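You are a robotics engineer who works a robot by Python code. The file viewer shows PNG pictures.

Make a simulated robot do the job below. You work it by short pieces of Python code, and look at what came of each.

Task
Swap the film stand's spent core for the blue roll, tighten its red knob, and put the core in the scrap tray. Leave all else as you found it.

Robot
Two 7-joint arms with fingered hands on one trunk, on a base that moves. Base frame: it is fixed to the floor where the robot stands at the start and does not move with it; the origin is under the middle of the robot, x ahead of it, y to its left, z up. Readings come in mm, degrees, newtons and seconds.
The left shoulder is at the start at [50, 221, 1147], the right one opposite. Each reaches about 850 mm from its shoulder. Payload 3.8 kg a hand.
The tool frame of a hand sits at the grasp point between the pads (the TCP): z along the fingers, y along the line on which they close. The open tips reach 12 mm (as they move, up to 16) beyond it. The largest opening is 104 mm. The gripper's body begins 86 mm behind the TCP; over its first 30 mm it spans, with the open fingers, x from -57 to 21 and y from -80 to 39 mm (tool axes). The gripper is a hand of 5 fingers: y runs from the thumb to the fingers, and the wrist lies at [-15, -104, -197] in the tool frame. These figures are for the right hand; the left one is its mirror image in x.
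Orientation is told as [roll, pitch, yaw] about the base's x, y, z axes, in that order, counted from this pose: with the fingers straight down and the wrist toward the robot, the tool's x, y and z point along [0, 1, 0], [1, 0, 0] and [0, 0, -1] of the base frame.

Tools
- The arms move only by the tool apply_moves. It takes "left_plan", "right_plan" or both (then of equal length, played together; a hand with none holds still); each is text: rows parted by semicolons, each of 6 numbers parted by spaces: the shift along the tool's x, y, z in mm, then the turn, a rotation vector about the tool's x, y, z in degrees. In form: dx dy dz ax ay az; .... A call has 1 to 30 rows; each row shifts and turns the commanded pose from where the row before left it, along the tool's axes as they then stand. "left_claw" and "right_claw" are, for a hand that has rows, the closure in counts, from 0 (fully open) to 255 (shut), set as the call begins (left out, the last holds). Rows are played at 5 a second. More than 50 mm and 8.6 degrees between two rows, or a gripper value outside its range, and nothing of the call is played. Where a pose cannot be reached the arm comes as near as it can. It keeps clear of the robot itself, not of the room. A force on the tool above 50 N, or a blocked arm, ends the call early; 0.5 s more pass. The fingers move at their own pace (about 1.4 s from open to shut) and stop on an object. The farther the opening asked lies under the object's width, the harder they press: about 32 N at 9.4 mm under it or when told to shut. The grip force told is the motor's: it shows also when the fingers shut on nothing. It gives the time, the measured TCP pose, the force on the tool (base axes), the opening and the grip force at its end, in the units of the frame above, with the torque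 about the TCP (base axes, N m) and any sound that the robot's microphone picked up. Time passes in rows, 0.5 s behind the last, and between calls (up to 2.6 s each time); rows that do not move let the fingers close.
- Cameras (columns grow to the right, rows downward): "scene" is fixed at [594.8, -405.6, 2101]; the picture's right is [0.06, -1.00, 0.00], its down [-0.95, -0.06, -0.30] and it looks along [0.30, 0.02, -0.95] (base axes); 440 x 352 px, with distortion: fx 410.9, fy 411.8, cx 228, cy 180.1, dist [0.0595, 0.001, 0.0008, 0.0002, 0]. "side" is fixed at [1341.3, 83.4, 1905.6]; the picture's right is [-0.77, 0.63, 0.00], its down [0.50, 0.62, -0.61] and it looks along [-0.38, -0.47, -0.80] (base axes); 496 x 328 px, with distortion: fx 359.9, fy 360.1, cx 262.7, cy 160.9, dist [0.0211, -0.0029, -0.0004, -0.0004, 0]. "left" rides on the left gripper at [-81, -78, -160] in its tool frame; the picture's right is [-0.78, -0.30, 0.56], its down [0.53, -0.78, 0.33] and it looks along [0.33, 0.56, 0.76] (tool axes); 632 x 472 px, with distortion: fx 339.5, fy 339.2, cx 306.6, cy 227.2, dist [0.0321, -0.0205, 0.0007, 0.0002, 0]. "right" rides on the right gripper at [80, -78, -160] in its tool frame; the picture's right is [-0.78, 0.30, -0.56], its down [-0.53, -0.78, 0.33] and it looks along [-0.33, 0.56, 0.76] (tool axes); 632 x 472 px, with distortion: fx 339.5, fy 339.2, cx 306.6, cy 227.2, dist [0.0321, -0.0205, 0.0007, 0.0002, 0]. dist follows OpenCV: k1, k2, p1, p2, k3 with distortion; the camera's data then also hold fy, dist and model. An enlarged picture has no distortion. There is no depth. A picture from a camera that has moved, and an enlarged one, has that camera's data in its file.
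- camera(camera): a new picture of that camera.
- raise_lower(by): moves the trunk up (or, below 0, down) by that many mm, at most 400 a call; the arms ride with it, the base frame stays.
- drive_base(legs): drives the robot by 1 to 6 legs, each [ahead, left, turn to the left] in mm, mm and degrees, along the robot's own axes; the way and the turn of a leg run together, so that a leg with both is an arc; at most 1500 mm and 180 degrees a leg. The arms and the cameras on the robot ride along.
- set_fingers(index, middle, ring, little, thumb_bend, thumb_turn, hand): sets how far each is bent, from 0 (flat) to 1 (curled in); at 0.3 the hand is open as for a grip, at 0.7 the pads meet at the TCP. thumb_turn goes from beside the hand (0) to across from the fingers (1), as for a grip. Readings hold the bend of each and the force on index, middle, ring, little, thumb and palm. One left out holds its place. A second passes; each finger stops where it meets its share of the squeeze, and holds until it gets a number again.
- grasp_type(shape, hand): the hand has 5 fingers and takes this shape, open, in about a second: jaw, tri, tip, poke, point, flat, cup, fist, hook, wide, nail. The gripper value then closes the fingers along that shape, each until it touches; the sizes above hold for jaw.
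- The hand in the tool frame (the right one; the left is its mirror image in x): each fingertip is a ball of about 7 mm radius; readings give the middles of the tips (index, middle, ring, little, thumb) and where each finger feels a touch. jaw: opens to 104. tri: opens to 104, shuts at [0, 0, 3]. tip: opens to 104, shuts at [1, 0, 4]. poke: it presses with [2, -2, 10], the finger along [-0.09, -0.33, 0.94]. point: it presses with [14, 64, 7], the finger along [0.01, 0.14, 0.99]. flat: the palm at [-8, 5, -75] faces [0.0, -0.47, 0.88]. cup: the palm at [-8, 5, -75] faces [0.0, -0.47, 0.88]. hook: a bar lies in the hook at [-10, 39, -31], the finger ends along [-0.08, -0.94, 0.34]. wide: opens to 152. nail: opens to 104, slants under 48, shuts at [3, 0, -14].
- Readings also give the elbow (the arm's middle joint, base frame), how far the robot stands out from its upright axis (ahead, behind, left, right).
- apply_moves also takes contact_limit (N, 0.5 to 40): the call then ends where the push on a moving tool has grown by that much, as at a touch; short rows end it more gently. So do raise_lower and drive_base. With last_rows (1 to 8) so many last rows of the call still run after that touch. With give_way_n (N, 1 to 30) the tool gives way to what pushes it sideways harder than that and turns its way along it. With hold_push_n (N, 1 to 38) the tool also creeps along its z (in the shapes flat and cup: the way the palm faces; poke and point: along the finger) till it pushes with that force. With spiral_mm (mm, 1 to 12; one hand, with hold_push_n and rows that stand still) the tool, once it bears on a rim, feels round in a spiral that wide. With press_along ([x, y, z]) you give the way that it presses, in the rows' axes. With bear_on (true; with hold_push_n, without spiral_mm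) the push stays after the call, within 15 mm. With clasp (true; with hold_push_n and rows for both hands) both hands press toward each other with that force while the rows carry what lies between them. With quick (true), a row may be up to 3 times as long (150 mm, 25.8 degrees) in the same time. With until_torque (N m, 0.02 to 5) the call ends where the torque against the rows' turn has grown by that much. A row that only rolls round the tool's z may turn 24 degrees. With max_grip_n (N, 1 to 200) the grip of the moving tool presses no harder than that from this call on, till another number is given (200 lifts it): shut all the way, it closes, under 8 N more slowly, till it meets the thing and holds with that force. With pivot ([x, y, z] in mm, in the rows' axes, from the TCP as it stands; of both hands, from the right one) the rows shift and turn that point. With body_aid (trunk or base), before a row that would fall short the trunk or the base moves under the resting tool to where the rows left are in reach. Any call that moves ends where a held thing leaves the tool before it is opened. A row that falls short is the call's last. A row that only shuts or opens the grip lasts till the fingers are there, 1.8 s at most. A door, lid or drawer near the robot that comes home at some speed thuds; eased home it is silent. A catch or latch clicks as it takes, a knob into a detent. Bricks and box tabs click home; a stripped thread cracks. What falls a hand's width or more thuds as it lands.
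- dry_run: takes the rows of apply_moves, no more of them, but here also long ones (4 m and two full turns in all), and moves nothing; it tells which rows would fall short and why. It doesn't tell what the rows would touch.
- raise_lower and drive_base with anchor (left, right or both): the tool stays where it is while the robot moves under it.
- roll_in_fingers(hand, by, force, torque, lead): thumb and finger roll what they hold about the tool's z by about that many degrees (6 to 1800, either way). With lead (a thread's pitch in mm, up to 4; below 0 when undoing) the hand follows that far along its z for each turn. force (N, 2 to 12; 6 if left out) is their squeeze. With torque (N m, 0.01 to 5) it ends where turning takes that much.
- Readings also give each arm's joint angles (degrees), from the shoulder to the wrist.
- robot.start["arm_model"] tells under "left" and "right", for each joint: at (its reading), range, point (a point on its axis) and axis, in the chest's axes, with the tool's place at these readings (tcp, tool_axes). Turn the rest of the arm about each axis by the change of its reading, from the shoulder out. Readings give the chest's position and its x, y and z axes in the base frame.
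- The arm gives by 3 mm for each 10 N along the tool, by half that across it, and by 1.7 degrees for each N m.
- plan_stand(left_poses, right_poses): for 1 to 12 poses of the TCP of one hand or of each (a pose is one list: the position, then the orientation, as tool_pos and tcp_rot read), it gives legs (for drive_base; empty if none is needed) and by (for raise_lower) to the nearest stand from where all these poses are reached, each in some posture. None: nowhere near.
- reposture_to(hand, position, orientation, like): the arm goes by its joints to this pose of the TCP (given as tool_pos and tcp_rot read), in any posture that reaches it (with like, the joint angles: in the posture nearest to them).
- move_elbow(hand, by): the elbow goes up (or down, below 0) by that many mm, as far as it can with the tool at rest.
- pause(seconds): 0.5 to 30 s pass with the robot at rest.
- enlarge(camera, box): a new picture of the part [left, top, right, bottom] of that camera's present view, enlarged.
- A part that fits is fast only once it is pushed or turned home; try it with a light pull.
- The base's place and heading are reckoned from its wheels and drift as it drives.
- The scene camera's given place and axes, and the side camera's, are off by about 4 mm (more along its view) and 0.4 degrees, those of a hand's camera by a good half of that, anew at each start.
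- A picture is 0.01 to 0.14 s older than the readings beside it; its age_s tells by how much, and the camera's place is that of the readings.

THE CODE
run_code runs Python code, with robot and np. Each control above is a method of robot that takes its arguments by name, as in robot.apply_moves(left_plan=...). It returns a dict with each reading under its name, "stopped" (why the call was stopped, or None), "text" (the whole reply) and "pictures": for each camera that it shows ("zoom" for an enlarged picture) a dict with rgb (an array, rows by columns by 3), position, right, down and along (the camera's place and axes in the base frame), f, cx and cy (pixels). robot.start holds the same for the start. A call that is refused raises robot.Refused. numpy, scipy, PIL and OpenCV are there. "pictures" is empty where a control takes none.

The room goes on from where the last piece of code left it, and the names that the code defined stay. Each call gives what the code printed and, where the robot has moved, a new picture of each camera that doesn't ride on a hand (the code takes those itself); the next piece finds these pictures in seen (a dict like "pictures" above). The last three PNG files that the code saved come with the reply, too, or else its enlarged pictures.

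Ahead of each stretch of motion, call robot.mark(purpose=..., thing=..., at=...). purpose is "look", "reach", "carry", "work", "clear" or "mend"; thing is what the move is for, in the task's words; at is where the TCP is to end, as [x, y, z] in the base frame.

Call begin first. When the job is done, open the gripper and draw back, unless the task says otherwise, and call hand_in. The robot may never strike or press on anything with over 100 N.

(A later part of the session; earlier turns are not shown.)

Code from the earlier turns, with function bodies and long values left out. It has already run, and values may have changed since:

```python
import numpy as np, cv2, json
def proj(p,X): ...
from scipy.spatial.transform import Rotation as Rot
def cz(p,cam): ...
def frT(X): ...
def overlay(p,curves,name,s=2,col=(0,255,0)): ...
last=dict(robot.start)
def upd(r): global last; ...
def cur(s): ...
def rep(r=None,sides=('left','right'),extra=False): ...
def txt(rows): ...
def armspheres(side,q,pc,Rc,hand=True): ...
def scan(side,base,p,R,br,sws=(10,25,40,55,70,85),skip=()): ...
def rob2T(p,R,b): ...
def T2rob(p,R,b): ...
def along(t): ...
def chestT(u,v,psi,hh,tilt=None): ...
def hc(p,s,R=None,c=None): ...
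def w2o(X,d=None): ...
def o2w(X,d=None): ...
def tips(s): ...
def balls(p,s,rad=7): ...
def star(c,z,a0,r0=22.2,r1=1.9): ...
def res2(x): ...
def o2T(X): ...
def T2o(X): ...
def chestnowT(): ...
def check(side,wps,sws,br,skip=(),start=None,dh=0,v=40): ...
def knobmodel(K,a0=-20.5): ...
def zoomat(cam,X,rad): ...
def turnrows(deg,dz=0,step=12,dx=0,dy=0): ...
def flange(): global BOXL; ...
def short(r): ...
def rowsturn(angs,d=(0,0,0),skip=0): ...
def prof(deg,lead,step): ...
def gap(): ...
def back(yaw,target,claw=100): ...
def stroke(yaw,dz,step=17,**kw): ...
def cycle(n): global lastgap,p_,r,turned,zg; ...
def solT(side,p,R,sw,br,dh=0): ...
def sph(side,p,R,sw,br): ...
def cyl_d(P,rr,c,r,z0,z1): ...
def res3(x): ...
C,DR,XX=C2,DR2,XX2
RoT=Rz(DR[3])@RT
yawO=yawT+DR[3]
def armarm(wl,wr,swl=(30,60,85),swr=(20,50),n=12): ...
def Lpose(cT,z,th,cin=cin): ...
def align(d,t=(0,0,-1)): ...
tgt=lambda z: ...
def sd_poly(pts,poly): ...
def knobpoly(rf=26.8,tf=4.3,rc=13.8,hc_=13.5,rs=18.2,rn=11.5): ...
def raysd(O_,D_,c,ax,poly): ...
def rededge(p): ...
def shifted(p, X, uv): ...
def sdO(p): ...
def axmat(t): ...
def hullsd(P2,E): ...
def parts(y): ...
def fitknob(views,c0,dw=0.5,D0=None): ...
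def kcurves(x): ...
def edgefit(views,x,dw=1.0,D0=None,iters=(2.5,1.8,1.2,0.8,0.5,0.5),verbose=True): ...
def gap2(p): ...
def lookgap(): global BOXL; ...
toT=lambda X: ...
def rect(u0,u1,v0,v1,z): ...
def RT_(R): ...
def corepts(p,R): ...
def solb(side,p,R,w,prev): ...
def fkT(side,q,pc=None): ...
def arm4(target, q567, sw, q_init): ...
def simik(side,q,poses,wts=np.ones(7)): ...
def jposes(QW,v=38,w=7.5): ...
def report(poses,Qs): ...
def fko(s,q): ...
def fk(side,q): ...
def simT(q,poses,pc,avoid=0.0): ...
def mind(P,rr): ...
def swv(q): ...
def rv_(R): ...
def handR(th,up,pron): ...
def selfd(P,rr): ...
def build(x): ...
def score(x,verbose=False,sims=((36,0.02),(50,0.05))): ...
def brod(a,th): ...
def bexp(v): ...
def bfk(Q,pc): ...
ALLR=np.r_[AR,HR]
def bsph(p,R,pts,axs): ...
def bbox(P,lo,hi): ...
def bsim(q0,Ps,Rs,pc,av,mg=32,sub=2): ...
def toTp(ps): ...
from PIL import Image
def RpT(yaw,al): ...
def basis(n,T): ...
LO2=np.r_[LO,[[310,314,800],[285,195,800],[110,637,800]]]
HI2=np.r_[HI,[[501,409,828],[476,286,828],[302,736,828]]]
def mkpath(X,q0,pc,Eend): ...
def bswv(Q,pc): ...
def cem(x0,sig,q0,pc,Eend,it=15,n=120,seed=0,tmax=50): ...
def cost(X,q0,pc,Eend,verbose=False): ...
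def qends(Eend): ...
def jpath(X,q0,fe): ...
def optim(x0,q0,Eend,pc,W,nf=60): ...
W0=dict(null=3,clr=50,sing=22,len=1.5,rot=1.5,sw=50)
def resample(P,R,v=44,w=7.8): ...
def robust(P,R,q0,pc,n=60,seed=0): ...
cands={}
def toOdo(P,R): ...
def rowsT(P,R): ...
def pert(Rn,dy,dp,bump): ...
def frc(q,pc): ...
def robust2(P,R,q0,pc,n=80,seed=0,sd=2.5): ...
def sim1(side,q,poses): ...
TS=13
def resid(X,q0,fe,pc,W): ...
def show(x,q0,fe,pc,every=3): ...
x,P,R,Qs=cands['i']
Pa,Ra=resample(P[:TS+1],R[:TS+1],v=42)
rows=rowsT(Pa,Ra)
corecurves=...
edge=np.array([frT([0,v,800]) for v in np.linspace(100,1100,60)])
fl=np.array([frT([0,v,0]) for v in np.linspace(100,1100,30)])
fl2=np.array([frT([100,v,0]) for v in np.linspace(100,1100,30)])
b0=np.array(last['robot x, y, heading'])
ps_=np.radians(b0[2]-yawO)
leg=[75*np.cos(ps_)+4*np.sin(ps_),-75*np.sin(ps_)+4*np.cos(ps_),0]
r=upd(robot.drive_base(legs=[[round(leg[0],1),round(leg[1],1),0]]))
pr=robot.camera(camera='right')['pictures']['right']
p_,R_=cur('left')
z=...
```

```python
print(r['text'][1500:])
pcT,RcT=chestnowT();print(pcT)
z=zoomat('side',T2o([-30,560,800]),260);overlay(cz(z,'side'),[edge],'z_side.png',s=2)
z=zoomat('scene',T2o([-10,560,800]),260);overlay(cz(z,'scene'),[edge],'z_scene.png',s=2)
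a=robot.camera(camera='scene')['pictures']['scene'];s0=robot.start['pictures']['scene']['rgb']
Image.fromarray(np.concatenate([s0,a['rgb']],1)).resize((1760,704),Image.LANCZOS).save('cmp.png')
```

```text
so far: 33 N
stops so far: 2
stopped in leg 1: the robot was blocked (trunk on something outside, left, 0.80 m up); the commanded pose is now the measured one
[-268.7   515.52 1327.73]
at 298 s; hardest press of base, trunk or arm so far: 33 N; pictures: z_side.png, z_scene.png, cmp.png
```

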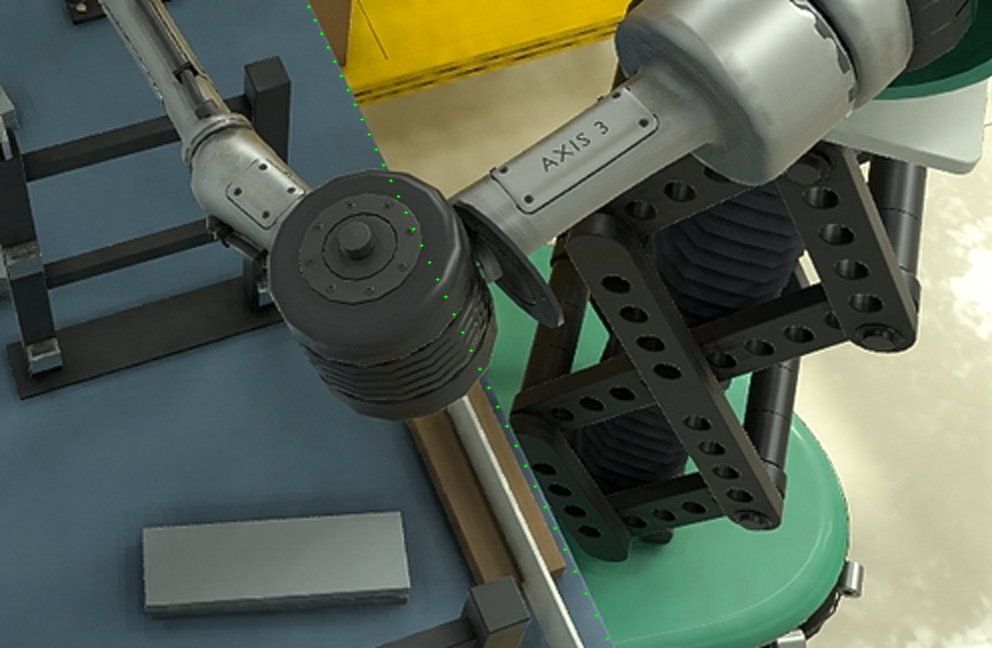

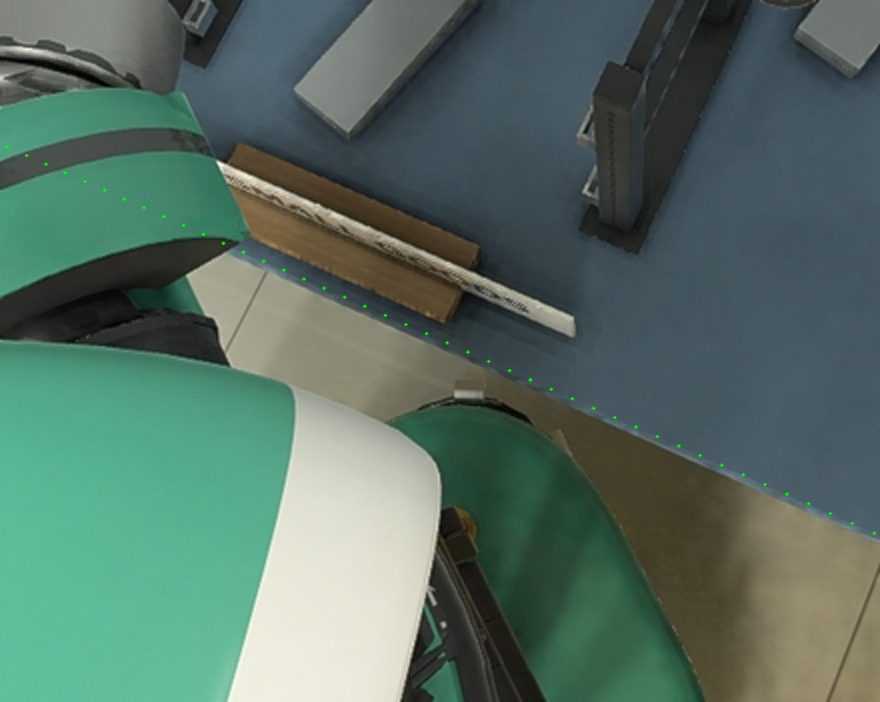

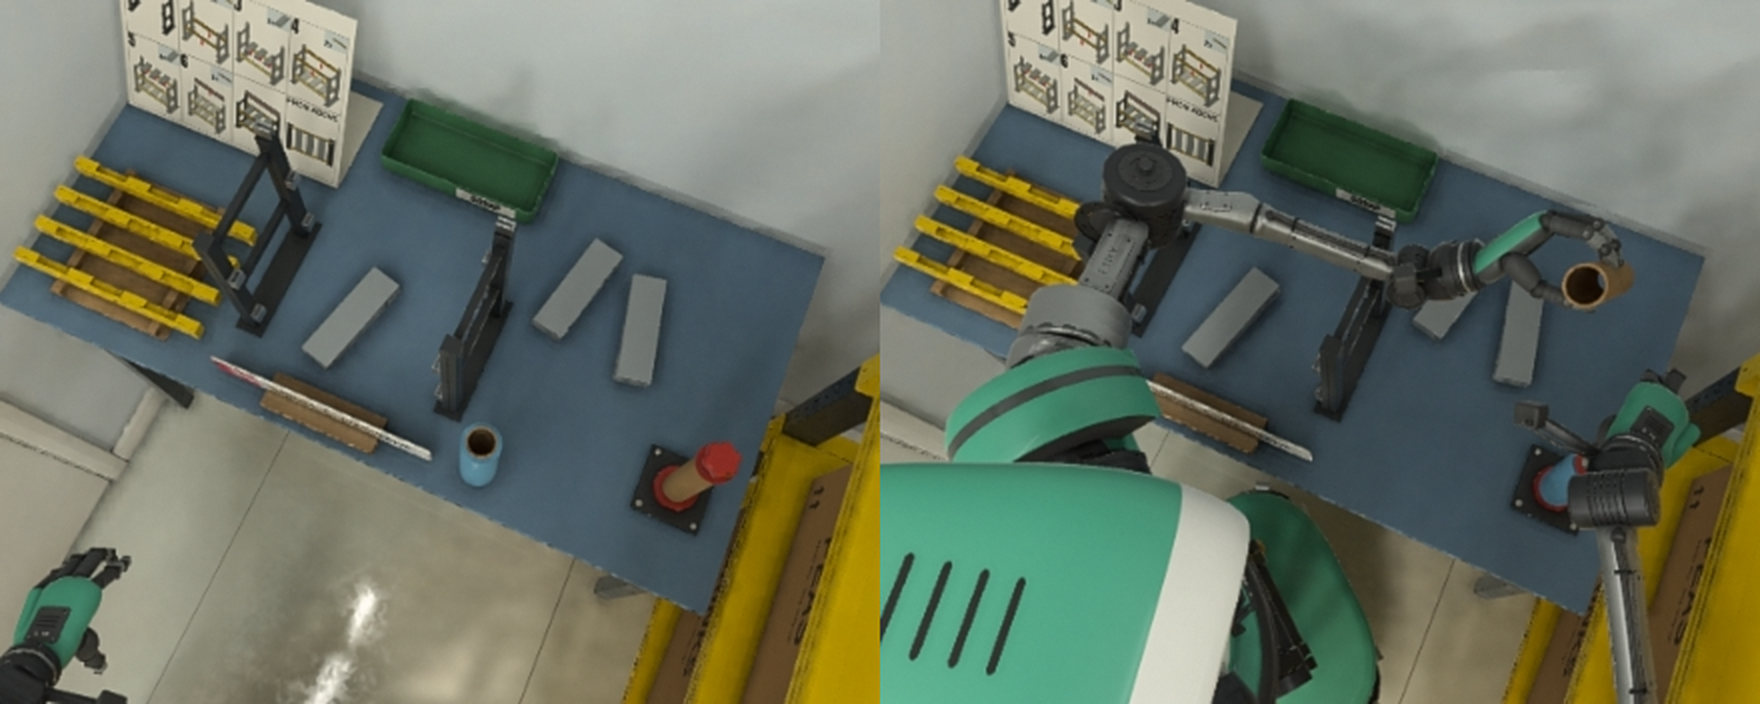

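```python
p_,R_=cur('left');z=cz(zoomat('scene',p_-R_[:,2]*60-R_[:,1]*20,130),'scene')
sc=4;Y,Z=np.meshgrid(np.arange(-130,90,1/sc),np.arange(-170,40,1/sc))
Xw=o2w(p_+np.c_[np.zeros(Y.size),Y.ravel(),Z.ravel()]@R_.T);uv=proj(z,Xw).astype(np.float32)
im=cv2.remap(z['rgb'],uv[:,0].reshape(Y.shape),uv[:,1].reshape(Y.shape),cv2.INTER_CUBIC).copy()
for y in range(-120,90,20): cv2.line(im,((y+130)*sc,0),((y+130)*sc,im.shape[0]),(255,255,0) if y==0 else (200,200,200),1);cv2.putText(im,str(y),((y+130)*sc+2,12),0,.4,(255,255,255))
for zz in range(-160,40,20): cv2.line(im,(0,(zz+170)*sc),(im.shape[1],(zz+170)*sc),(255,255,0) if zz==0 else (200,200,200),1);cv2.putText(im,str(zz),(2,(zz+170)*sc-2),0,.4,(255,255,255))
# tray outline in tool axes for TCP u=560,z=825,pitch 12
al=12;Rt=RpT(0,al);tc=np.array([560,607,825.])
pts=np.array([[495,607,841],[501,607,802],[615,607,802],[621,607,841]]);q_=((pts-tc)@Rt)[:,1:]
cv2.polylines(im,[np.int32((q_+[130,170])*sc)],False,(255,0,0),2)
Image.fromarray(im).save('hand.png');print((z['position']-o2w(p_)[0])@R_)
for u in(555,560,565):
    for al in(8,12,16):
        o=[]
        for v in(590,610,630):
            q=solT('left',[u,v,823],RpT(0,al),25,0);o.append(None if q is None else round(q[3]))
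        print(u,al,o)
z=zoomat('scene',T2o([558,630,820]),170)
rim=np.array([frT([u,v,841]) for u,v in [(495,x) for x in np.linspace(486,774,30)]+[(621,x) for x in np.linspace(486,774,30)]+[(x,486) for x in np.linspace(495,621,14)]+[(x,774) for x in np.linspace(495,621,14)]])
overlay(cz(z,'scene'),[rim],'t1.png',s=2)
z=zoomat('side',T2o([558,630,820]),190);overlay(cz(z,'side'),[rim],'t2.png',s=2)
```

```text
[-928.94  118.57   94.79]
555 8 [21, 24, 26]
555 12 [29, 31, 32]
555 16 [33, 35, 36]
560 8 [None, None, 17]
560 12 [23, 26, 27]
560 16 [29, 31, 32]
565 8 [None, None, None]
565 12 [None, 18, 20]
565 16 [23, 26, 27]
at 303 s; hardest press of base, trunk or arm so far: 33 N; pictures: hand.png, t1.png, t2.png
```

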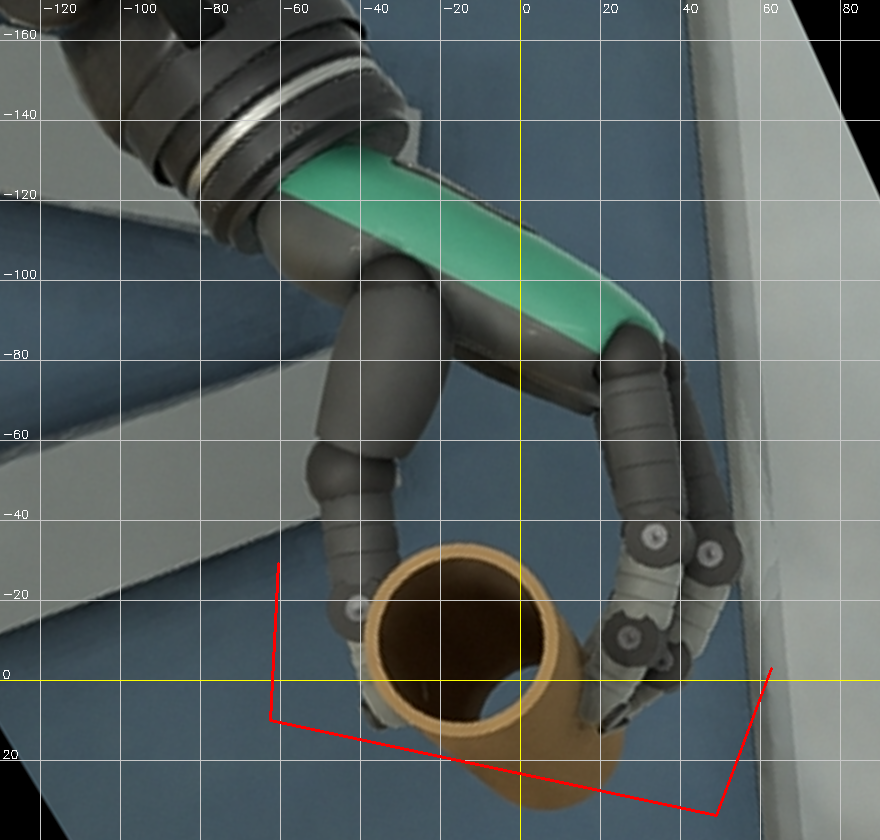

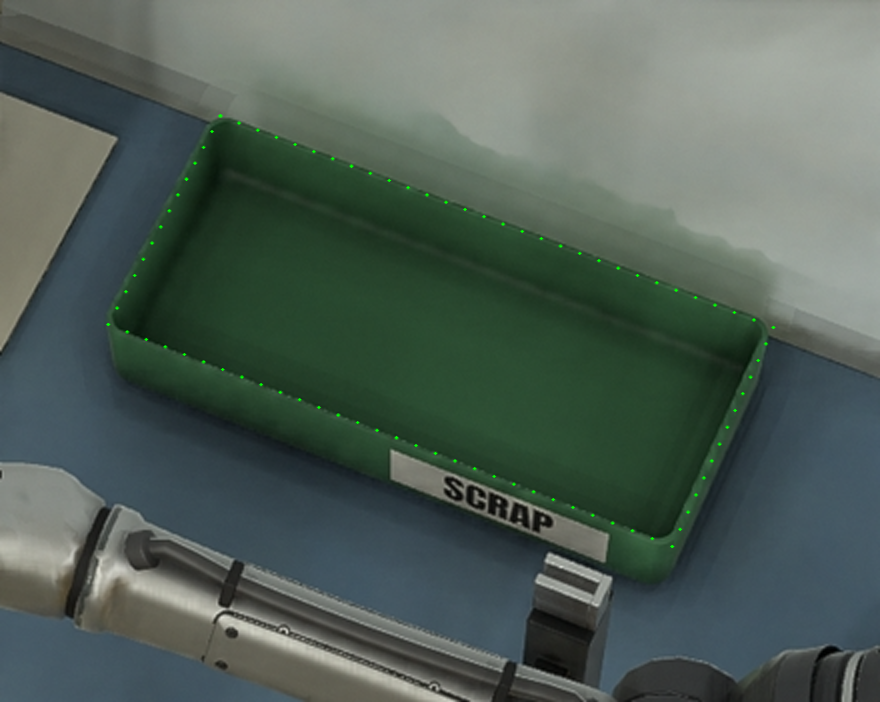

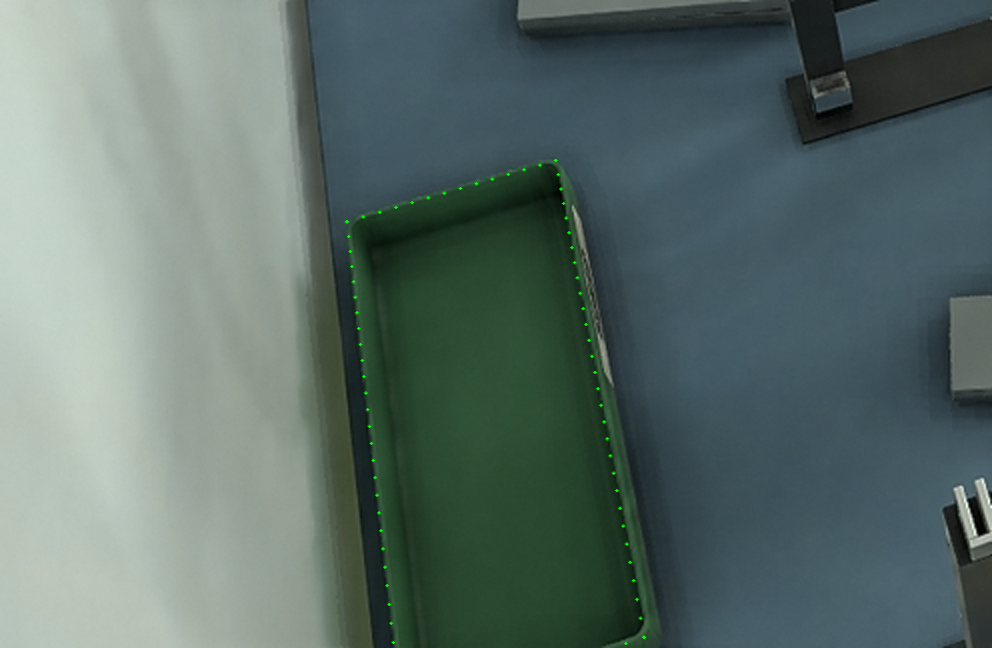

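```python
q1_=np.array(last['left_joint angles']);RP,Rr=armspheres('right',np.array(last['right_joint angles']),pcT,RcT)
Qold=cands['i'][3][TS:];NC=8;NS=41;B2=basis(NC,NS);OFF=np.zeros((NS,3))
Qi=np.array([np.interp(np.linspace(0,1,NS),np.linspace(0,1,len(Qold)),Qold[:,j]) for j in range(7)]).T;xi=np.r_[np.linalg.lstsq(B2,Qi,rcond=None)[0][1:-1].ravel(),25]
E5=(np.array([564.,612,890]),RpT(0,17))
def robust3(P,R,q0,pc,n=80,sd=1.2):
    rng=np.random.default_rng(0)
    for av,mg,sub in [(0,32,3),(.08,40,2)]:
        out=[]
        for dsw in(-3,0,3):
            q=solT('left',P[0],R[0],swv(q0)+dsw,1);ramp=np.linspace(0,1,len(P))[None,:,None]**.5
            Pp=P[None]+rng.normal(0,2.5,(n,1,3))*ramp;Rp=bexp((np.radians(rng.normal(0,sd,(n,1,3)))*ramp).reshape(-1,3)+1e-9).reshape(n,-1,3,3)@R[None]
            Q,S,er=bsim(q,Pp,Rp,pc,av,mg,sub);g=Q[:,-1,5]<0;dm=(bbox(S[:,:,:,None],LO2[:8],HI2[:8])-ALLR[:,None]).min(axis=(1,2));s_=bswv(Q[:,-1],pc)
            out.append(f'{g.mean():.2f} sw{s_.min():.0f}-{s_.max():.0f} R{dm[:,:2].min():.0f} L{dm[:,2:4].min():.0f} wall{dm[:,6].min():.0f} dq{np.abs(np.diff(Q,axis=1)).max():.0f}')
        print(out)
for nm,W in [('k',dict(W0,vmin=215,sing=34,sw=35,clr=55,lift=0)),('l',dict(W0,vmin=215,sing=39,sw=28,clr=55,lift=0))]:
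    x,c,fe=optim(xi,q1_,E5,pcT,W,200);print(nm,c);P,R,Qs=show(x,q1_,fe,pcT,4);Pn,Rn=resample(P,R,v=42);print(len(Pn)-1,'rows');robust3(Pn,Rn,q1_,pcT);cands[nm]=(x,Pn,Rn,Qs)
    print(robot.dry_run(left_plan=txt(rowsT(Pn,Rn)))['text'])
```

```text
k 38.354341851979875
0 [ 271.  217. 1289.] j7 [ 0.32 -0.82  0.47] x [ 0.56 -0.23 -0.8 ] [ 66.  54. -82. 100.  95.  40.  40.] 86 cl 52.0 0
4 [ 308.  222. 1281.] j7 [ 0.17 -0.94  0.3 ] x [ 0.73 -0.09 -0.68] [ 79.  57. -91.  91.  69.  29.  61.] 92 cl 67.0 1
8 [ 348.  229. 1264.] j7 [ 0.19 -0.97  0.14] x [ 0.85  0.09 -0.51] [ 88.  58. -98.  87.  55.  22.  65.] 96 cl 82.0 1
12 [ 400.  236. 1252.] j7 [ 0.31 -0.95  0.06] x [ 0.91  0.28 -0.31] [ 87.  57. -94.  82.  53.  14.  53.] 94 cl 93.0 1
16 [ 439.  235. 1245.] j7 [ 0.42 -0.9   0.06] x [ 0.9   0.41 -0.14] [ 75.  54. -78.  78.  55.   6.  35.] 84 cl 95.0 1
20 [ 472.  246. 1240.] j7 [ 0.53 -0.84  0.12] x [ 0.85  0.52 -0.08] [ 58.  47. -52.  76.  51.   2.  20.] 67 cl 67.0 6
24 [ 511.  300. 1216.] j7 [ 0.67 -0.73  0.13] x [ 0.74  0.66 -0.13] [ 40.  39. -24.  77.  41.  -6.  13.] 46 cl 40.0 6
28 [ 536.  376. 1187.] j7 [ 0.82 -0.57  0.01] x [ 0.56  0.8  -0.2 ] [ 29.  32.  -3.  83.  26. -21.  17.] 30 cl 33.0 6
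32 [ 558.  466. 1131.] j7 [ 0.92 -0.35 -0.19] x [ 0.31  0.92 -0.23] [ 24.  27.   9.  85.  12. -34.  23.] 21 cl 38.0 6
36 [ 575.  546. 1019.] j7 [ 0.9  -0.15 -0.4 ] x [ 0.1   0.98 -0.15] [ 23.  26.  13.  73.   4. -36.  25.] 19 cl 36.0 6
40 [564. 612. 890.] j7 [ 0.81  0.   -0.59] x [-0.  1. -0.] [ 25.  27.  12.  53.  -1. -33.  25.] 21 cl 43.0 6
len 763.0 rot 153.0
25 rows
['1.00 sw4-41 R36 L23 wall24 dq22', '1.00 sw5-33 R39 L31 wall29 dq25', '1.00 sw-4-29 R42 L37 wall28 dq30']
['1.00 sw10-33 R42 L30 wall28 dq23', '1.00 sw-1-32 R39 L34 wall28 dq26', '1.00 sw-5-26 R40 L44 wall26 dq40']
every row is in reach
left fingertips at the last pose, as now bent (base frame): [[1389.0, -421.0, 894.0], [1395.0, -405.0, 894.0], [1400.0, -389.0, 897.0], [1398.0, -373.0, 908.0], [1344.0, -399.0, 879.0]]
l 43.6851077995017
0 [ 271.  217. 1289.] j7 [ 0.32 -0.82  0.47] x [ 0.56 -0.23 -0.8 ] [ 66.  54. -82. 100.  95.  40.  40.] 86 cl 52.0 0
4 [ 289.  214. 1286.] j7 [ 0.1  -0.92  0.38] x [ 0.76 -0.18 -0.63] [ 78.  55. -91.  90.  67.  35.  60.] 92 cl 61.0 1
8 [ 332.  226. 1268.] j7 [ 0.1  -0.98  0.18] x [ 0.88  0.   -0.47] [ 88.  57. -99.  85.  51.  28.  67.] 97 cl 76.0 1
12 [ 386.  234. 1254.] j7 [ 0.25 -0.97  0.07] x [ 0.94  0.22 -0.26] [ 90.  57. -98.  83.  47.  17.  57.] 96 cl 93.0 1
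16 [ 424.  229. 1248.] j7 [ 0.37 -0.93  0.05] x [ 0.93  0.37 -0.05] [ 80.  54. -84.  80.  48.   8.  39.] 88 cl 99.0 1
20 [ 462.  236. 1245.] j7 [ 0.48 -0.87  0.12] x [0.87 0.49 0.02] [ 62.  49. -58.  76.  46.   3.  23.] 71 cl 75.0 6
24 [ 507.  290. 1220.] j7 [ 0.65 -0.75  0.14] x [ 0.76  0.65 -0.03] [ 43.  41. -29.  77.  38.  -4.  14.] 50 cl 42.0 6
28 [ 533.  367. 1194.] j7 [ 0.81 -0.59  0.03] x [ 0.58  0.8  -0.13] [ 30.  33.  -5.  83.  24. -19.  16.] 32 cl 33.0 6
32 [ 557.  463. 1140.] j7 [ 0.92 -0.35 -0.15] x [ 0.32  0.92 -0.2 ] [ 24.  27.   9.  86.  10. -32.  23.] 21 cl 37.0 6
36 [ 575.  546. 1026.] j7 [ 0.91 -0.15 -0.38] x [ 0.1   0.98 -0.14] [ 23.  26.  13.  74.   3. -36.  25.] 19 cl 36.0 6
40 [564. 612. 890.] j7 [ 0.81  0.   -0.59] x [-0.  1. -0.] [ 25.  27.  12.  53.  -1. -33.  25.] 21 cl 43.0 6
len 774.0 rot 164.0
26 rows
['1.00 sw4-41 R35 L22 wall24 dq21', '1.00 sw5-32 R38 L31 wall29 dq22', '1.00 sw-4-29 R44 L36 wall27 dq24']
['1.00 sw10-33 R42 L29 wall28 dq21', '1.00 sw-0-31 R41 L34 wall28 dq23', '1.00 sw-4-26 R41 L44 wall28 dq26']
every row is in reach
left fingertips at the last pose, as now bent (base frame): [[1390.0, -421.0, 894.0], [1396.0, -405.0, 894.0], [1401.0, -389.0, 897.0], [1399.0, -373.0, 908.0], [1345.0, -399.0, 879.0]]
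at 307 s; hardest press of base, trunk or arm so far: 33 N; pictures: scene, side
```

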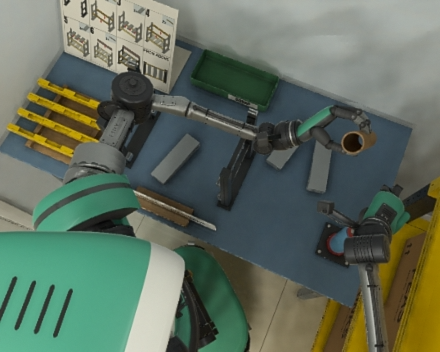

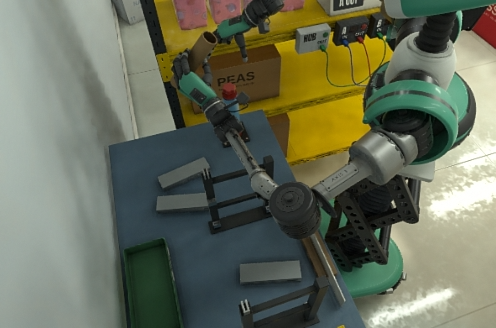

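```python
p,R,pts,axs=bfk(q1_[None],pcT);S=bsph(p,R,pts,axs)[0]
for cam in('scene','side'):
    z=cz(zoomat(cam,T2o((pts[0,3]+pts[0,5])/2+[0,-40,0]),290),cam);cv_=[]
    for c,rad in zip(S,ALLR):
        cw=frT(c);d=cw-z['position'];d/=np.linalg.norm(d);e1=np.cross(d,[1,0,0]);e1/=np.linalg.norm(e1);e2=np.cross(d,e1);t=np.linspace(0,2*np.pi,int(rad*1.2))
        cv_.append(cw+rad*(np.outer(np.cos(t),e1)+np.outer(np.sin(t),e2)))
    overlay(z,cv_,f'z_{cam}.png',s=3)
x,Pn,Rn,Qs=cands['k'];Q,S2,er=bsim(q1_,Pn[None],Rn[None],pcT,0,32,3);d=(bbox(S2[0][:,:,None],LO2[:8],HI2[:8])-ALLR[:,None])
for i in range(len(Pn)): print(i,Pn[i].round(0),Q[0,i].round(0),'R',d[i,:,:2].min().round(0),d[i,:,:2].min(1).argmin(),'L',d[i,:,2:4].min().round(0),d[i,:,2:4].min(1).argmin(),'elb',S2[0,i,3:5].mean(0).round(0))
```

```text
0 [ 271.  217. 1289.] [ 66.  54. -82. 100.  95.  40.  40.] R 52.0 10 L 98.0 4 elb [ 174.  731. 1249.]
1 [ 275.  218. 1290.] [ 67.  55. -83.  99.  92.  39.  43.] R 48.0 10 L 101.0 4 elb [ 175.  732. 1255.]
2 [ 286.  219. 1290.] [ 71.  56. -85.  96.  83.  35.  50.] R 48.0 10 L 110.0 4 elb [ 177.  735. 1266.]
3 [ 300.  220. 1285.] [ 76.  57. -88.  93.  74.  31.  57.] R 62.0 10 L 122.0 4 elb [ 179.  737. 1281.]
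4 [ 314.  223. 1278.] [ 81.  57. -92.  90.  65.  27.  63.] R 69.0 11 L 134.0 4 elb [ 181.  738. 1295.]
5 [ 331.  226. 1271.] [ 85.  58. -96.  88.  59.  24.  66.] R 76.0 11 L 145.0 4 elb [ 182.  738. 1307.]
6 [ 350.  229. 1264.] [ 88.  58. -98.  86.  55.  21.  65.] R 83.0 11 L 152.0 4 elb [ 183.  737. 1315.]
7 [ 374.  233. 1257.] [ 89.  57. -98.  84.  53.  18.  61.] R 89.0 11 L 154.0 4 elb [ 183.  736. 1317.]
8 [ 398.  236. 1252.] [ 87.  57. -94.  83.  53.  14.  54.] R 93.0 11 L 152.0 4 elb [ 184.  733. 1313.]
9 [ 423.  236. 1247.] [ 82.  55. -88.  80.  54.   9.  44.] R 95.0 11 L 144.0 4 elb [ 184.  727. 1300.]
10 [ 447.  235. 1244.] [ 72.  52. -73.  78.  55.   5.  30.] R 94.0 11 L 125.0 4 elb [ 182.  717. 1270.]
11 [ 475.  249. 1239.] [ 56.  47. -49.  76.  53.   1.  16.] R 80.0 11 L 101.0 4 elb [ 168.  707. 1219.]
12 [ 500.  279. 1226.] [ 45.  42. -32.  76.  47.  -3.  11.] R 63.0 9 L 90.0 4 elb [ 150.  702. 1181.]
13 [ 517.  313. 1210.] [ 37.  37. -19.  78.  40.  -9.  10.] R 56.0 9 L 71.0 3 elb [ 131.  699. 1152.]
14 [ 529.  350. 1197.] [ 31.  33.  -7.  81.  32. -16.  12.] R 54.0 11 L 59.0 3 elb [ 113.  695. 1130.]
15 [ 539.  387. 1182.] [ 28.  29.   0.  84.  25. -23.  14.] R 55.0 11 L 57.0 3 elb [ 100.  691. 1115.]
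16 [ 547.  423. 1164.] [ 26.  27.   6.  85.  19. -29.  17.] R 57.0 11 L 59.0 3 elb [  90.  687. 1106.]
17 [ 556.  455. 1140.] [ 25.  25.  10.  85.  14. -33.  20.] R 56.0 11 L 62.0 3 elb [  83.  686. 1100.]
18 [ 563.  484. 1112.] [ 24.  24.  12.  84.  10. -35.  21.] R 54.0 11 L 63.0 3 elb [  79.  685. 1097.]
19 [ 569.  509. 1080.] [ 24.  24.  14.  81.   7. -36.  22.] R 52.0 11 L 63.0 3 elb [  77.  686. 1096.]
20 [ 573.  531. 1045.] [ 23.  24.  14.  77.   5. -37.  22.] R 54.0 11 L 63.0 3 elb [  77.  687. 1095.]
21 [ 575.  551. 1010.] [ 24.  24.  15.  72.   3. -36.  23.] R 57.0 11 L 61.0 3 elb [  78.  688. 1096.]
22 [575. 570. 974.] [ 24.  25.  15.  67.   2. -36.  23.] R 64.0 11 L 60.0 3 elb [  80.  688. 1098.]
23 [572. 589. 937.] [ 24.  25.  15.  61.   0. -35.  23.] R 73.0 11 L 59.0 3 elb [  83.  688. 1100.]
24 [568. 604. 906.] [ 25.  25.  14.  56.  -1. -34.  22.] R 80.0 11 L 59.0 3 elb [  86.  688. 1102.]
25 [564. 612. 890.] [ 26.  26.  14.  53.  -2. -33.  22.] R 84.0 11 L 59.0 3 elb [  87.  687. 1104.]
at 311 s; hardest press of base, trunk or arm so far: 33 N; pictures: z_scene.png, z_side.png
```

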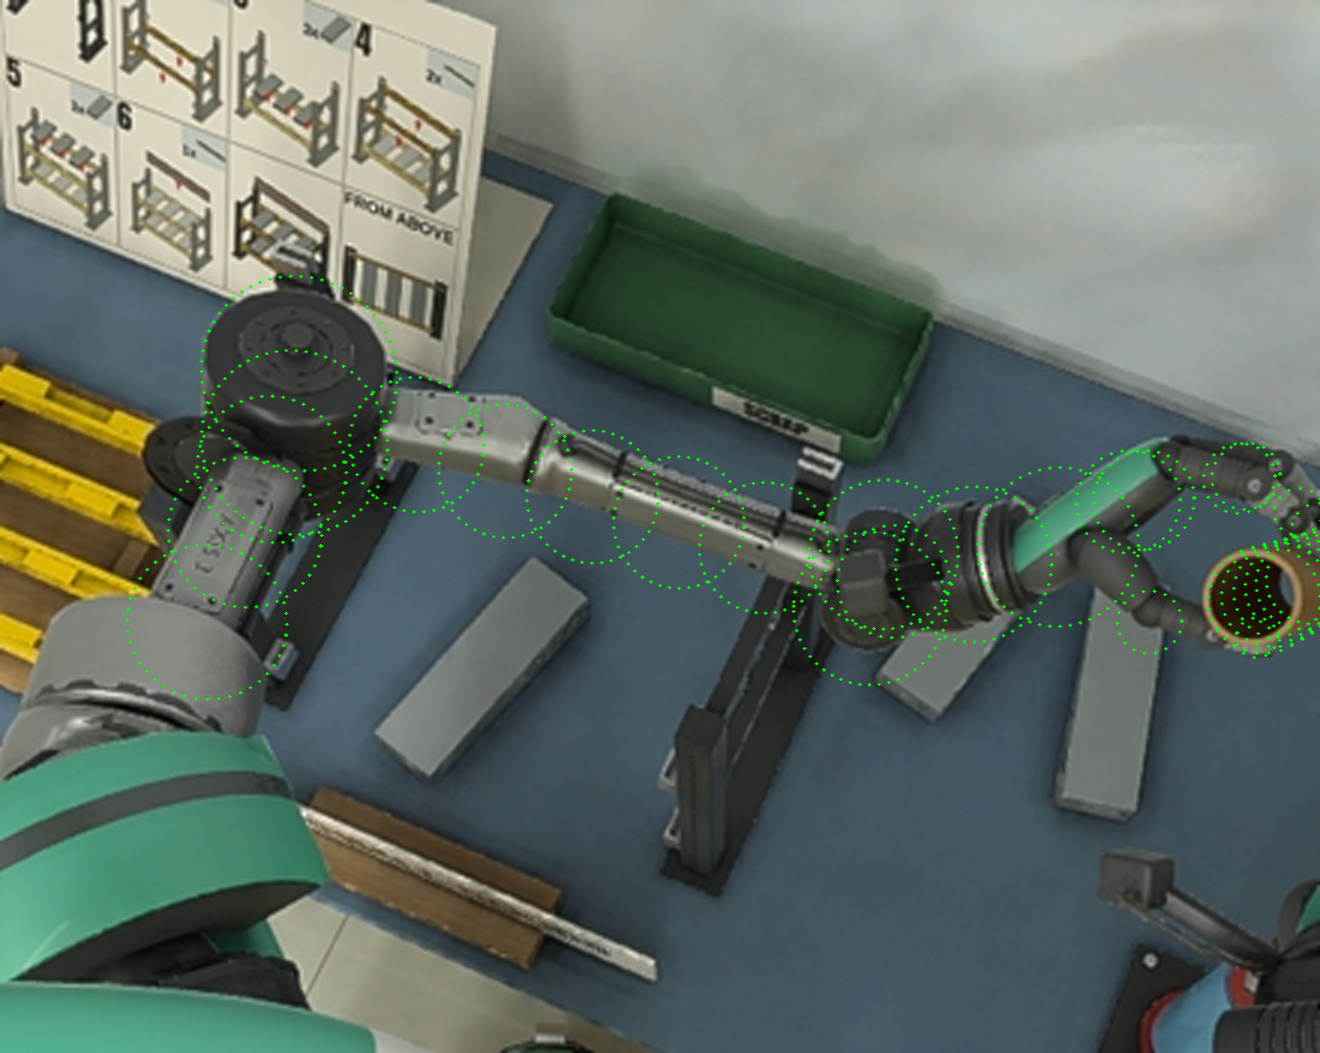

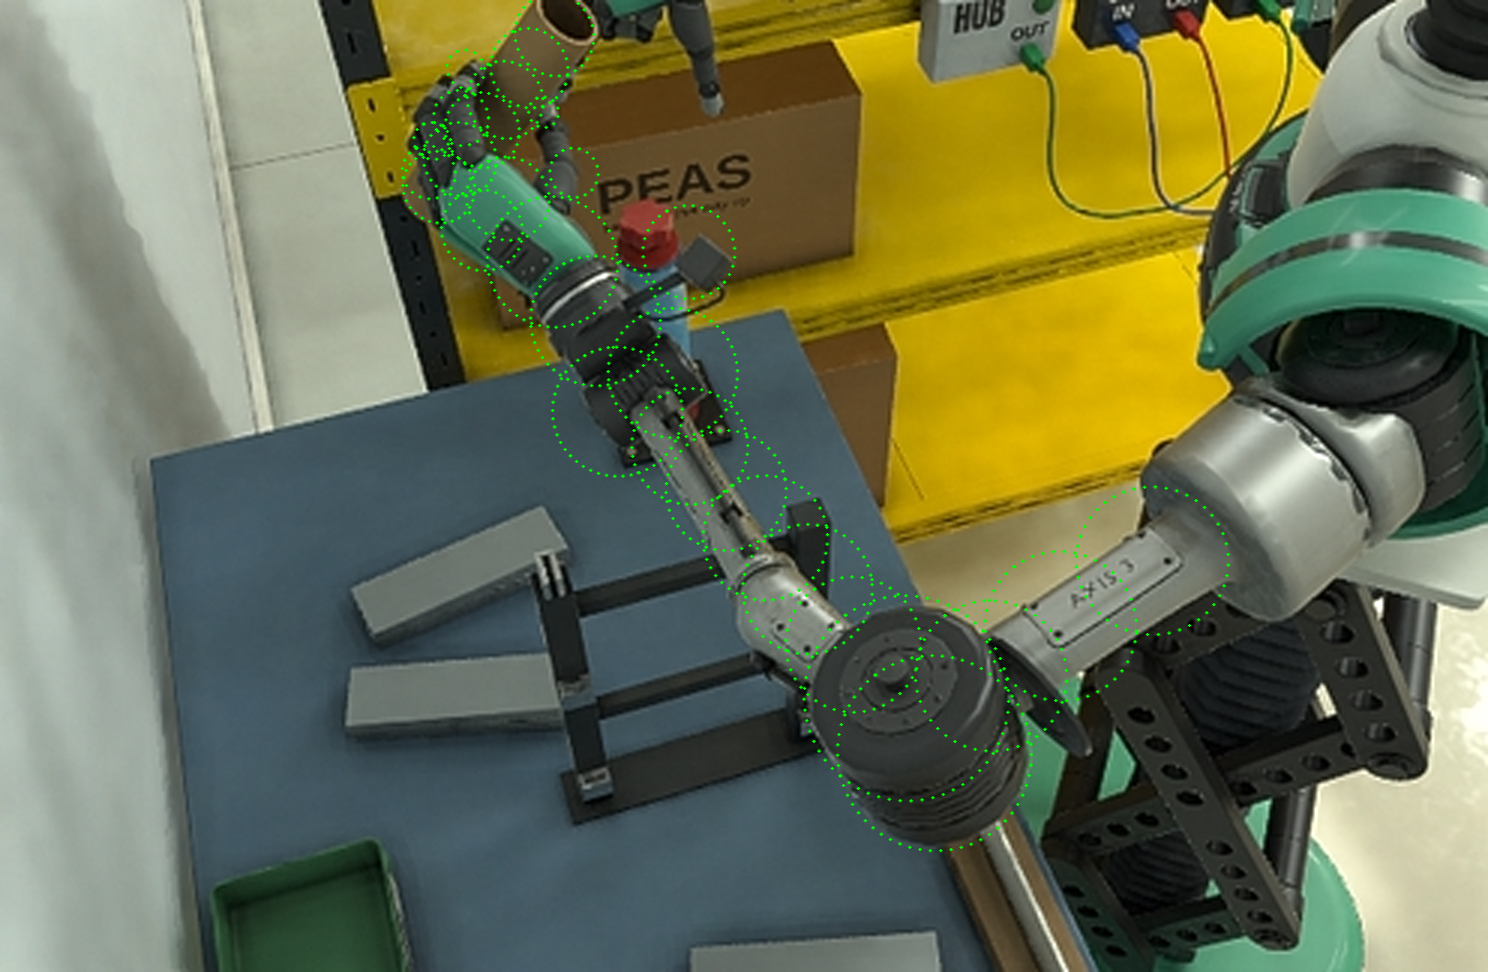

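```python
rows=rowsT(Pn,Rn)
robot.mark(purpose='carry',thing='spent core',at=[float(a) for a in T2o([564,612,826]).round(0)])
r=upd(robot.apply_moves(left_plan=txt(rows)));rep(r,('left',));print(r['left_touch'],r['chest position'],o2T(r['left_tool_pos']).round(1),o2T(r['left_elbow']).round(0))
p_,R_=cur('left');print((RoT.T@R_).round(3))
pl=robot.camera(camera='left')['pictures']['left']
overlay(hc(pl,'left'),corecurves(p_,R_)+[w2o(rim)],'l.png',s=2)
for cam in('scene','side'):
    z=zoomat(cam,p_-[0,0,0],170);overlay(cz(z,cam),[o2w(c) for c in corecurves(p_,R_)]+[rim],f'z_{cam}.png',s=2)
```

```text
t 316.8 stopped: None
  left pos [1371.4, -408.3, 891.7] rot [-0.1, -17.1, -20.6] F [-0.2, 0.6, -0.7] M [0.01, -0.01, -0.05] w 30.4 g 20.3
     q [26.3, 24.1, 16.8, 52.8, -3.1, -32.7, 20.2] elb [950.8, -173.6, 1107.0] ff [12.3, 5.2, 2.3, 0.6, 20.6, 0.0]
  * left_touch [[-5.5, 16.4, 3.7], [11.2, 17.2, 3.7], [27.2, 16.2, -0.4], [41.9, 11.6, -9.7], [0.6, -24.0, 2.8]]
  * left joints allow a turn about the tool's z of [50.0, -50.0]
  * hardest press of base, trunk or arm so far 33 N
  * stops so far 2
[[-5.5, 16.4, 3.7], [11.2, 17.2, 3.7], [27.2, 16.2, -0.4], [41.9, 11.6, -9.7], [0.6, -24.0, 2.8]] [558.4, -200.7, 1328.9] [563.8 612.5 892.1] [  87.  682. 1107.]
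[[-0.    0.96  0.29]
 [ 1.    0.   -0.  ]
 [-0.    0.29 -0.96]]
at 320 s; hardest press of base, trunk or arm so far: 33 N; pictures: scene, side, l.png, z_scene.png, z_side.png
```

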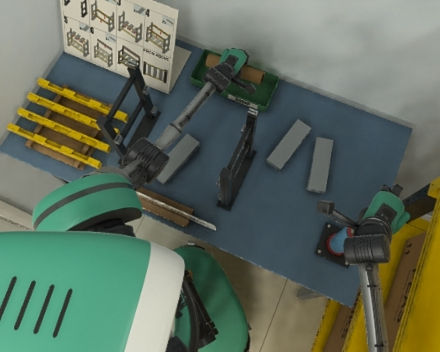

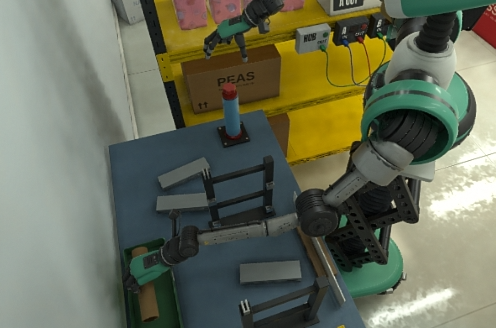

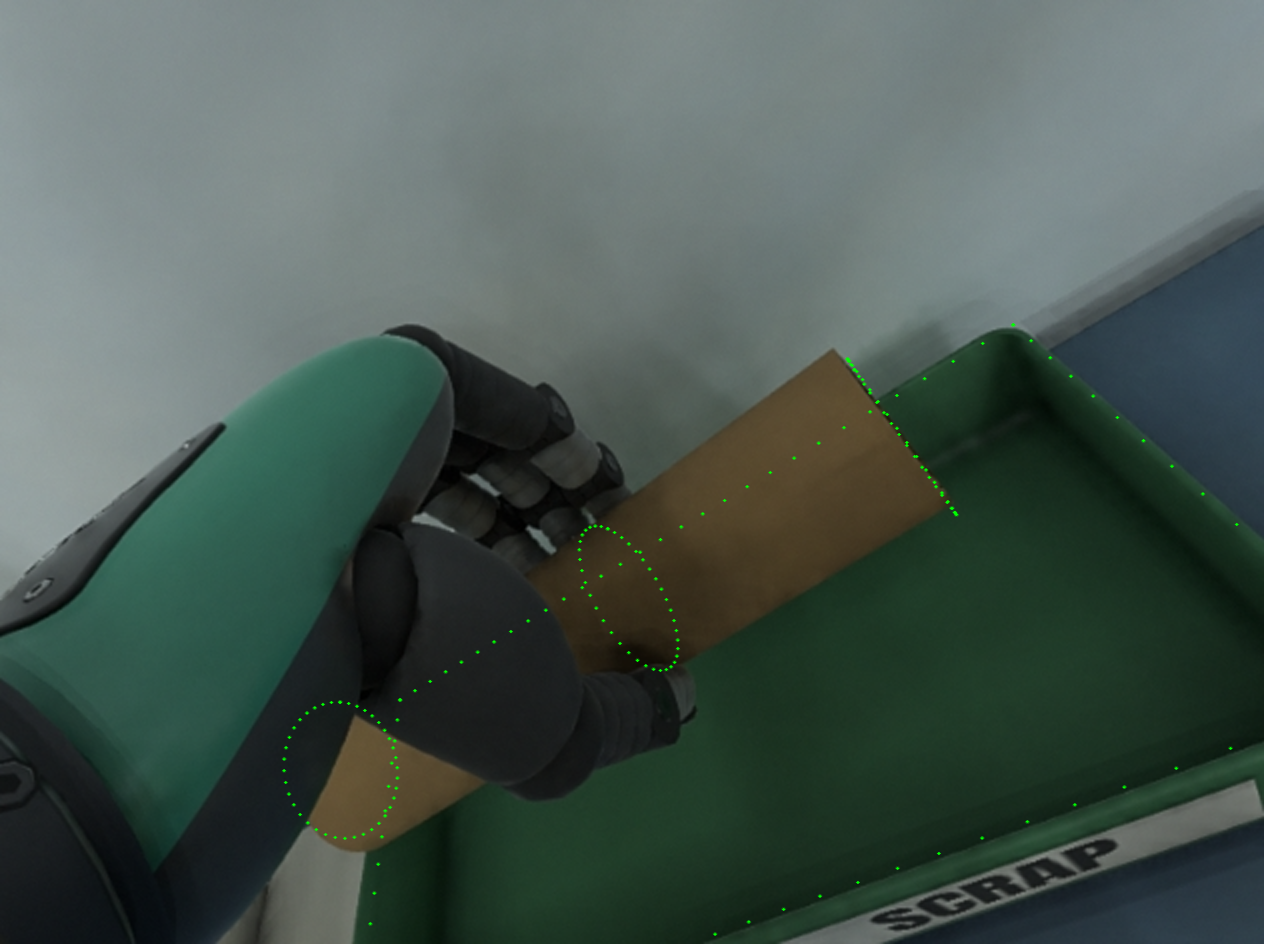

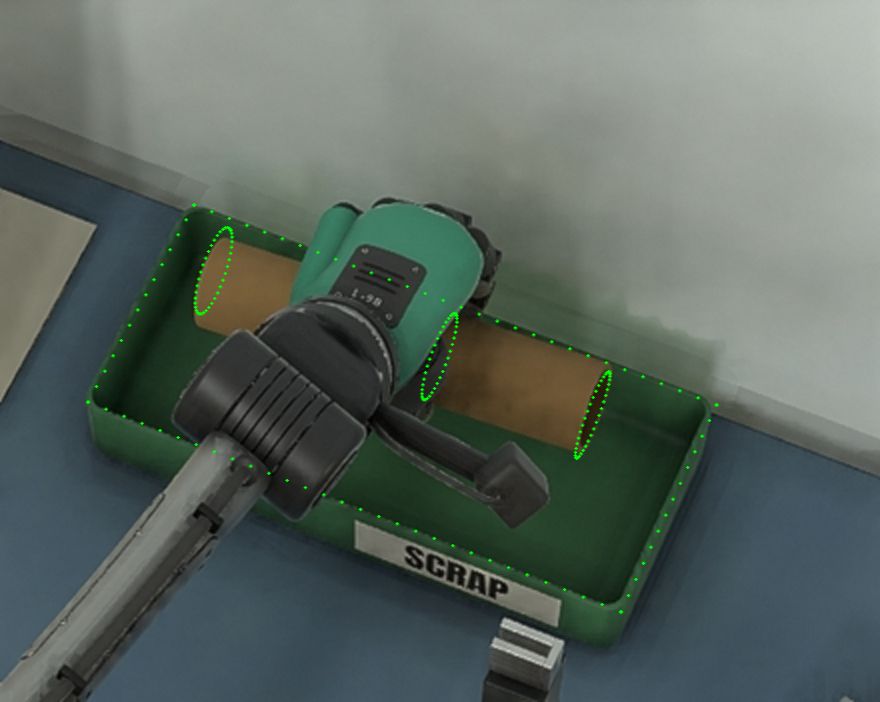

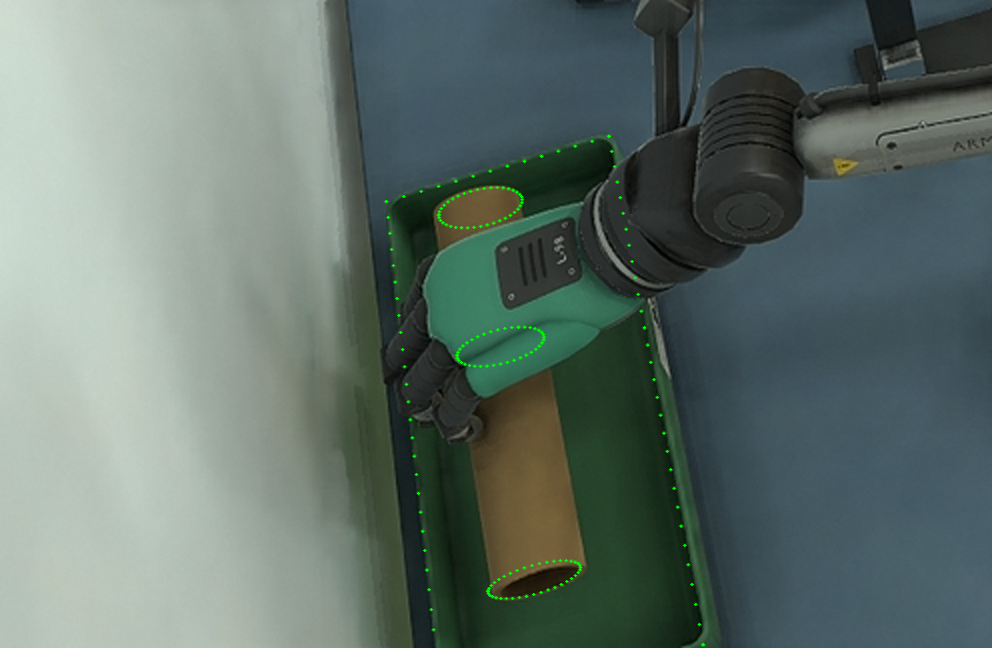

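```python
pT_=o2T(p_);RT_=RoT.T@R_;zs=[892.1,880,866,853,843,836,831,827,823,820]
Pd=np.array([[pT_[0],pT_[1],z] for z in zs]);Pd[0]=pT_
Rd=np.array([Rot.from_rotvec([2.5*min(i/4,1),0,0],degrees=True).as_matrix()@RT_ for i in range(len(zs))])
rows=rowsT(Pd,Rd);d=robot.dry_run(left_plan=txt(rows));print(d['text'])
if 'every row is in reach' in d['text']:
    robot.mark(purpose='carry',thing='spent core',at=[float(a) for a in T2o([564,612,826]).round(0)])
    r=upd(robot.apply_moves(left_plan=txt(rows),contact_limit=4));rep(r,('left',));print(r['left_touch'],r['chest position'],o2T(r['left_tool_pos']).round(1))
    p_,R_=cur('left');pl=robot.camera(camera='left')['pictures']['left']
    overlay(hc(pl,'left'),corecurves(p_,R_)+[w2o(rim)],'l.png',s=2)
    for cam in('scene','side'):
        z=zoomat(cam,p_,170);overlay(cz(z,cam),[o2w(c) for c in corecurves(p_,R_)]+[rim],f'z_{cam}.png',s=2)
```

```text
every row is in reach
left fingertips at the last pose, as now bent (base frame): [[1389.0, -421.0, 821.0], [1395.0, -405.0, 822.0], [1400.0, -390.0, 826.0], [1398.0, -374.0, 837.0], [1346.0, -398.0, 807.0]]
t 325.8 stopped: stopped in row 9 (left hand): the force on the tool changed by as much as was asked; the commanded pose now lies on the row's line, as far along as the tool got
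  left pos [1372.4, -409.5, 827.9] rot [2.3, -17.1, -21.4] F [1.1, -0.5, 1.2] M [0.0, -0.03, 0.01] w 29.5 g 19.2
     q [35.7, 23.1, 16.9, 28.8, -17.4, -17.4, 27.8] elb [965.1, -206.7, 1126.2] ff [11.9, 6.1, 2.4, 0.6, 20.2, 0.0]
  * left_touch [[-6.4, 17.2, 5.1], [11.4, 16.9, 4.3], [27.9, 15.9, -0.1], [42.1, 11.7, -9.2], [0.1, -24.3, 3.2]]
  * left joints allow a turn about the tool's z of [0.0, 0.0]
  * hardest press of base, trunk or arm so far 33 N
  * stops so far 2
  * stopped in row 9 (left hand) the force on the tool changed by as much as was asked; the commanded pose now lies on the row's line, as far along as the tool got
[[-6.4, 17.2, 5.1], [11.4, 16.9, 4.3], [27.9, 15.9, -0.1], [42.1, 11.7, -9.2], [0.1, -24.3, 3.2]] [558.7, -200.9, 1328.9] [565.2 611.7 828.3]
at 329 s; hardest press of base, trunk or arm so far: 33 N; pictures: scene, side, l.png, z_scene.png, z_side.png
```

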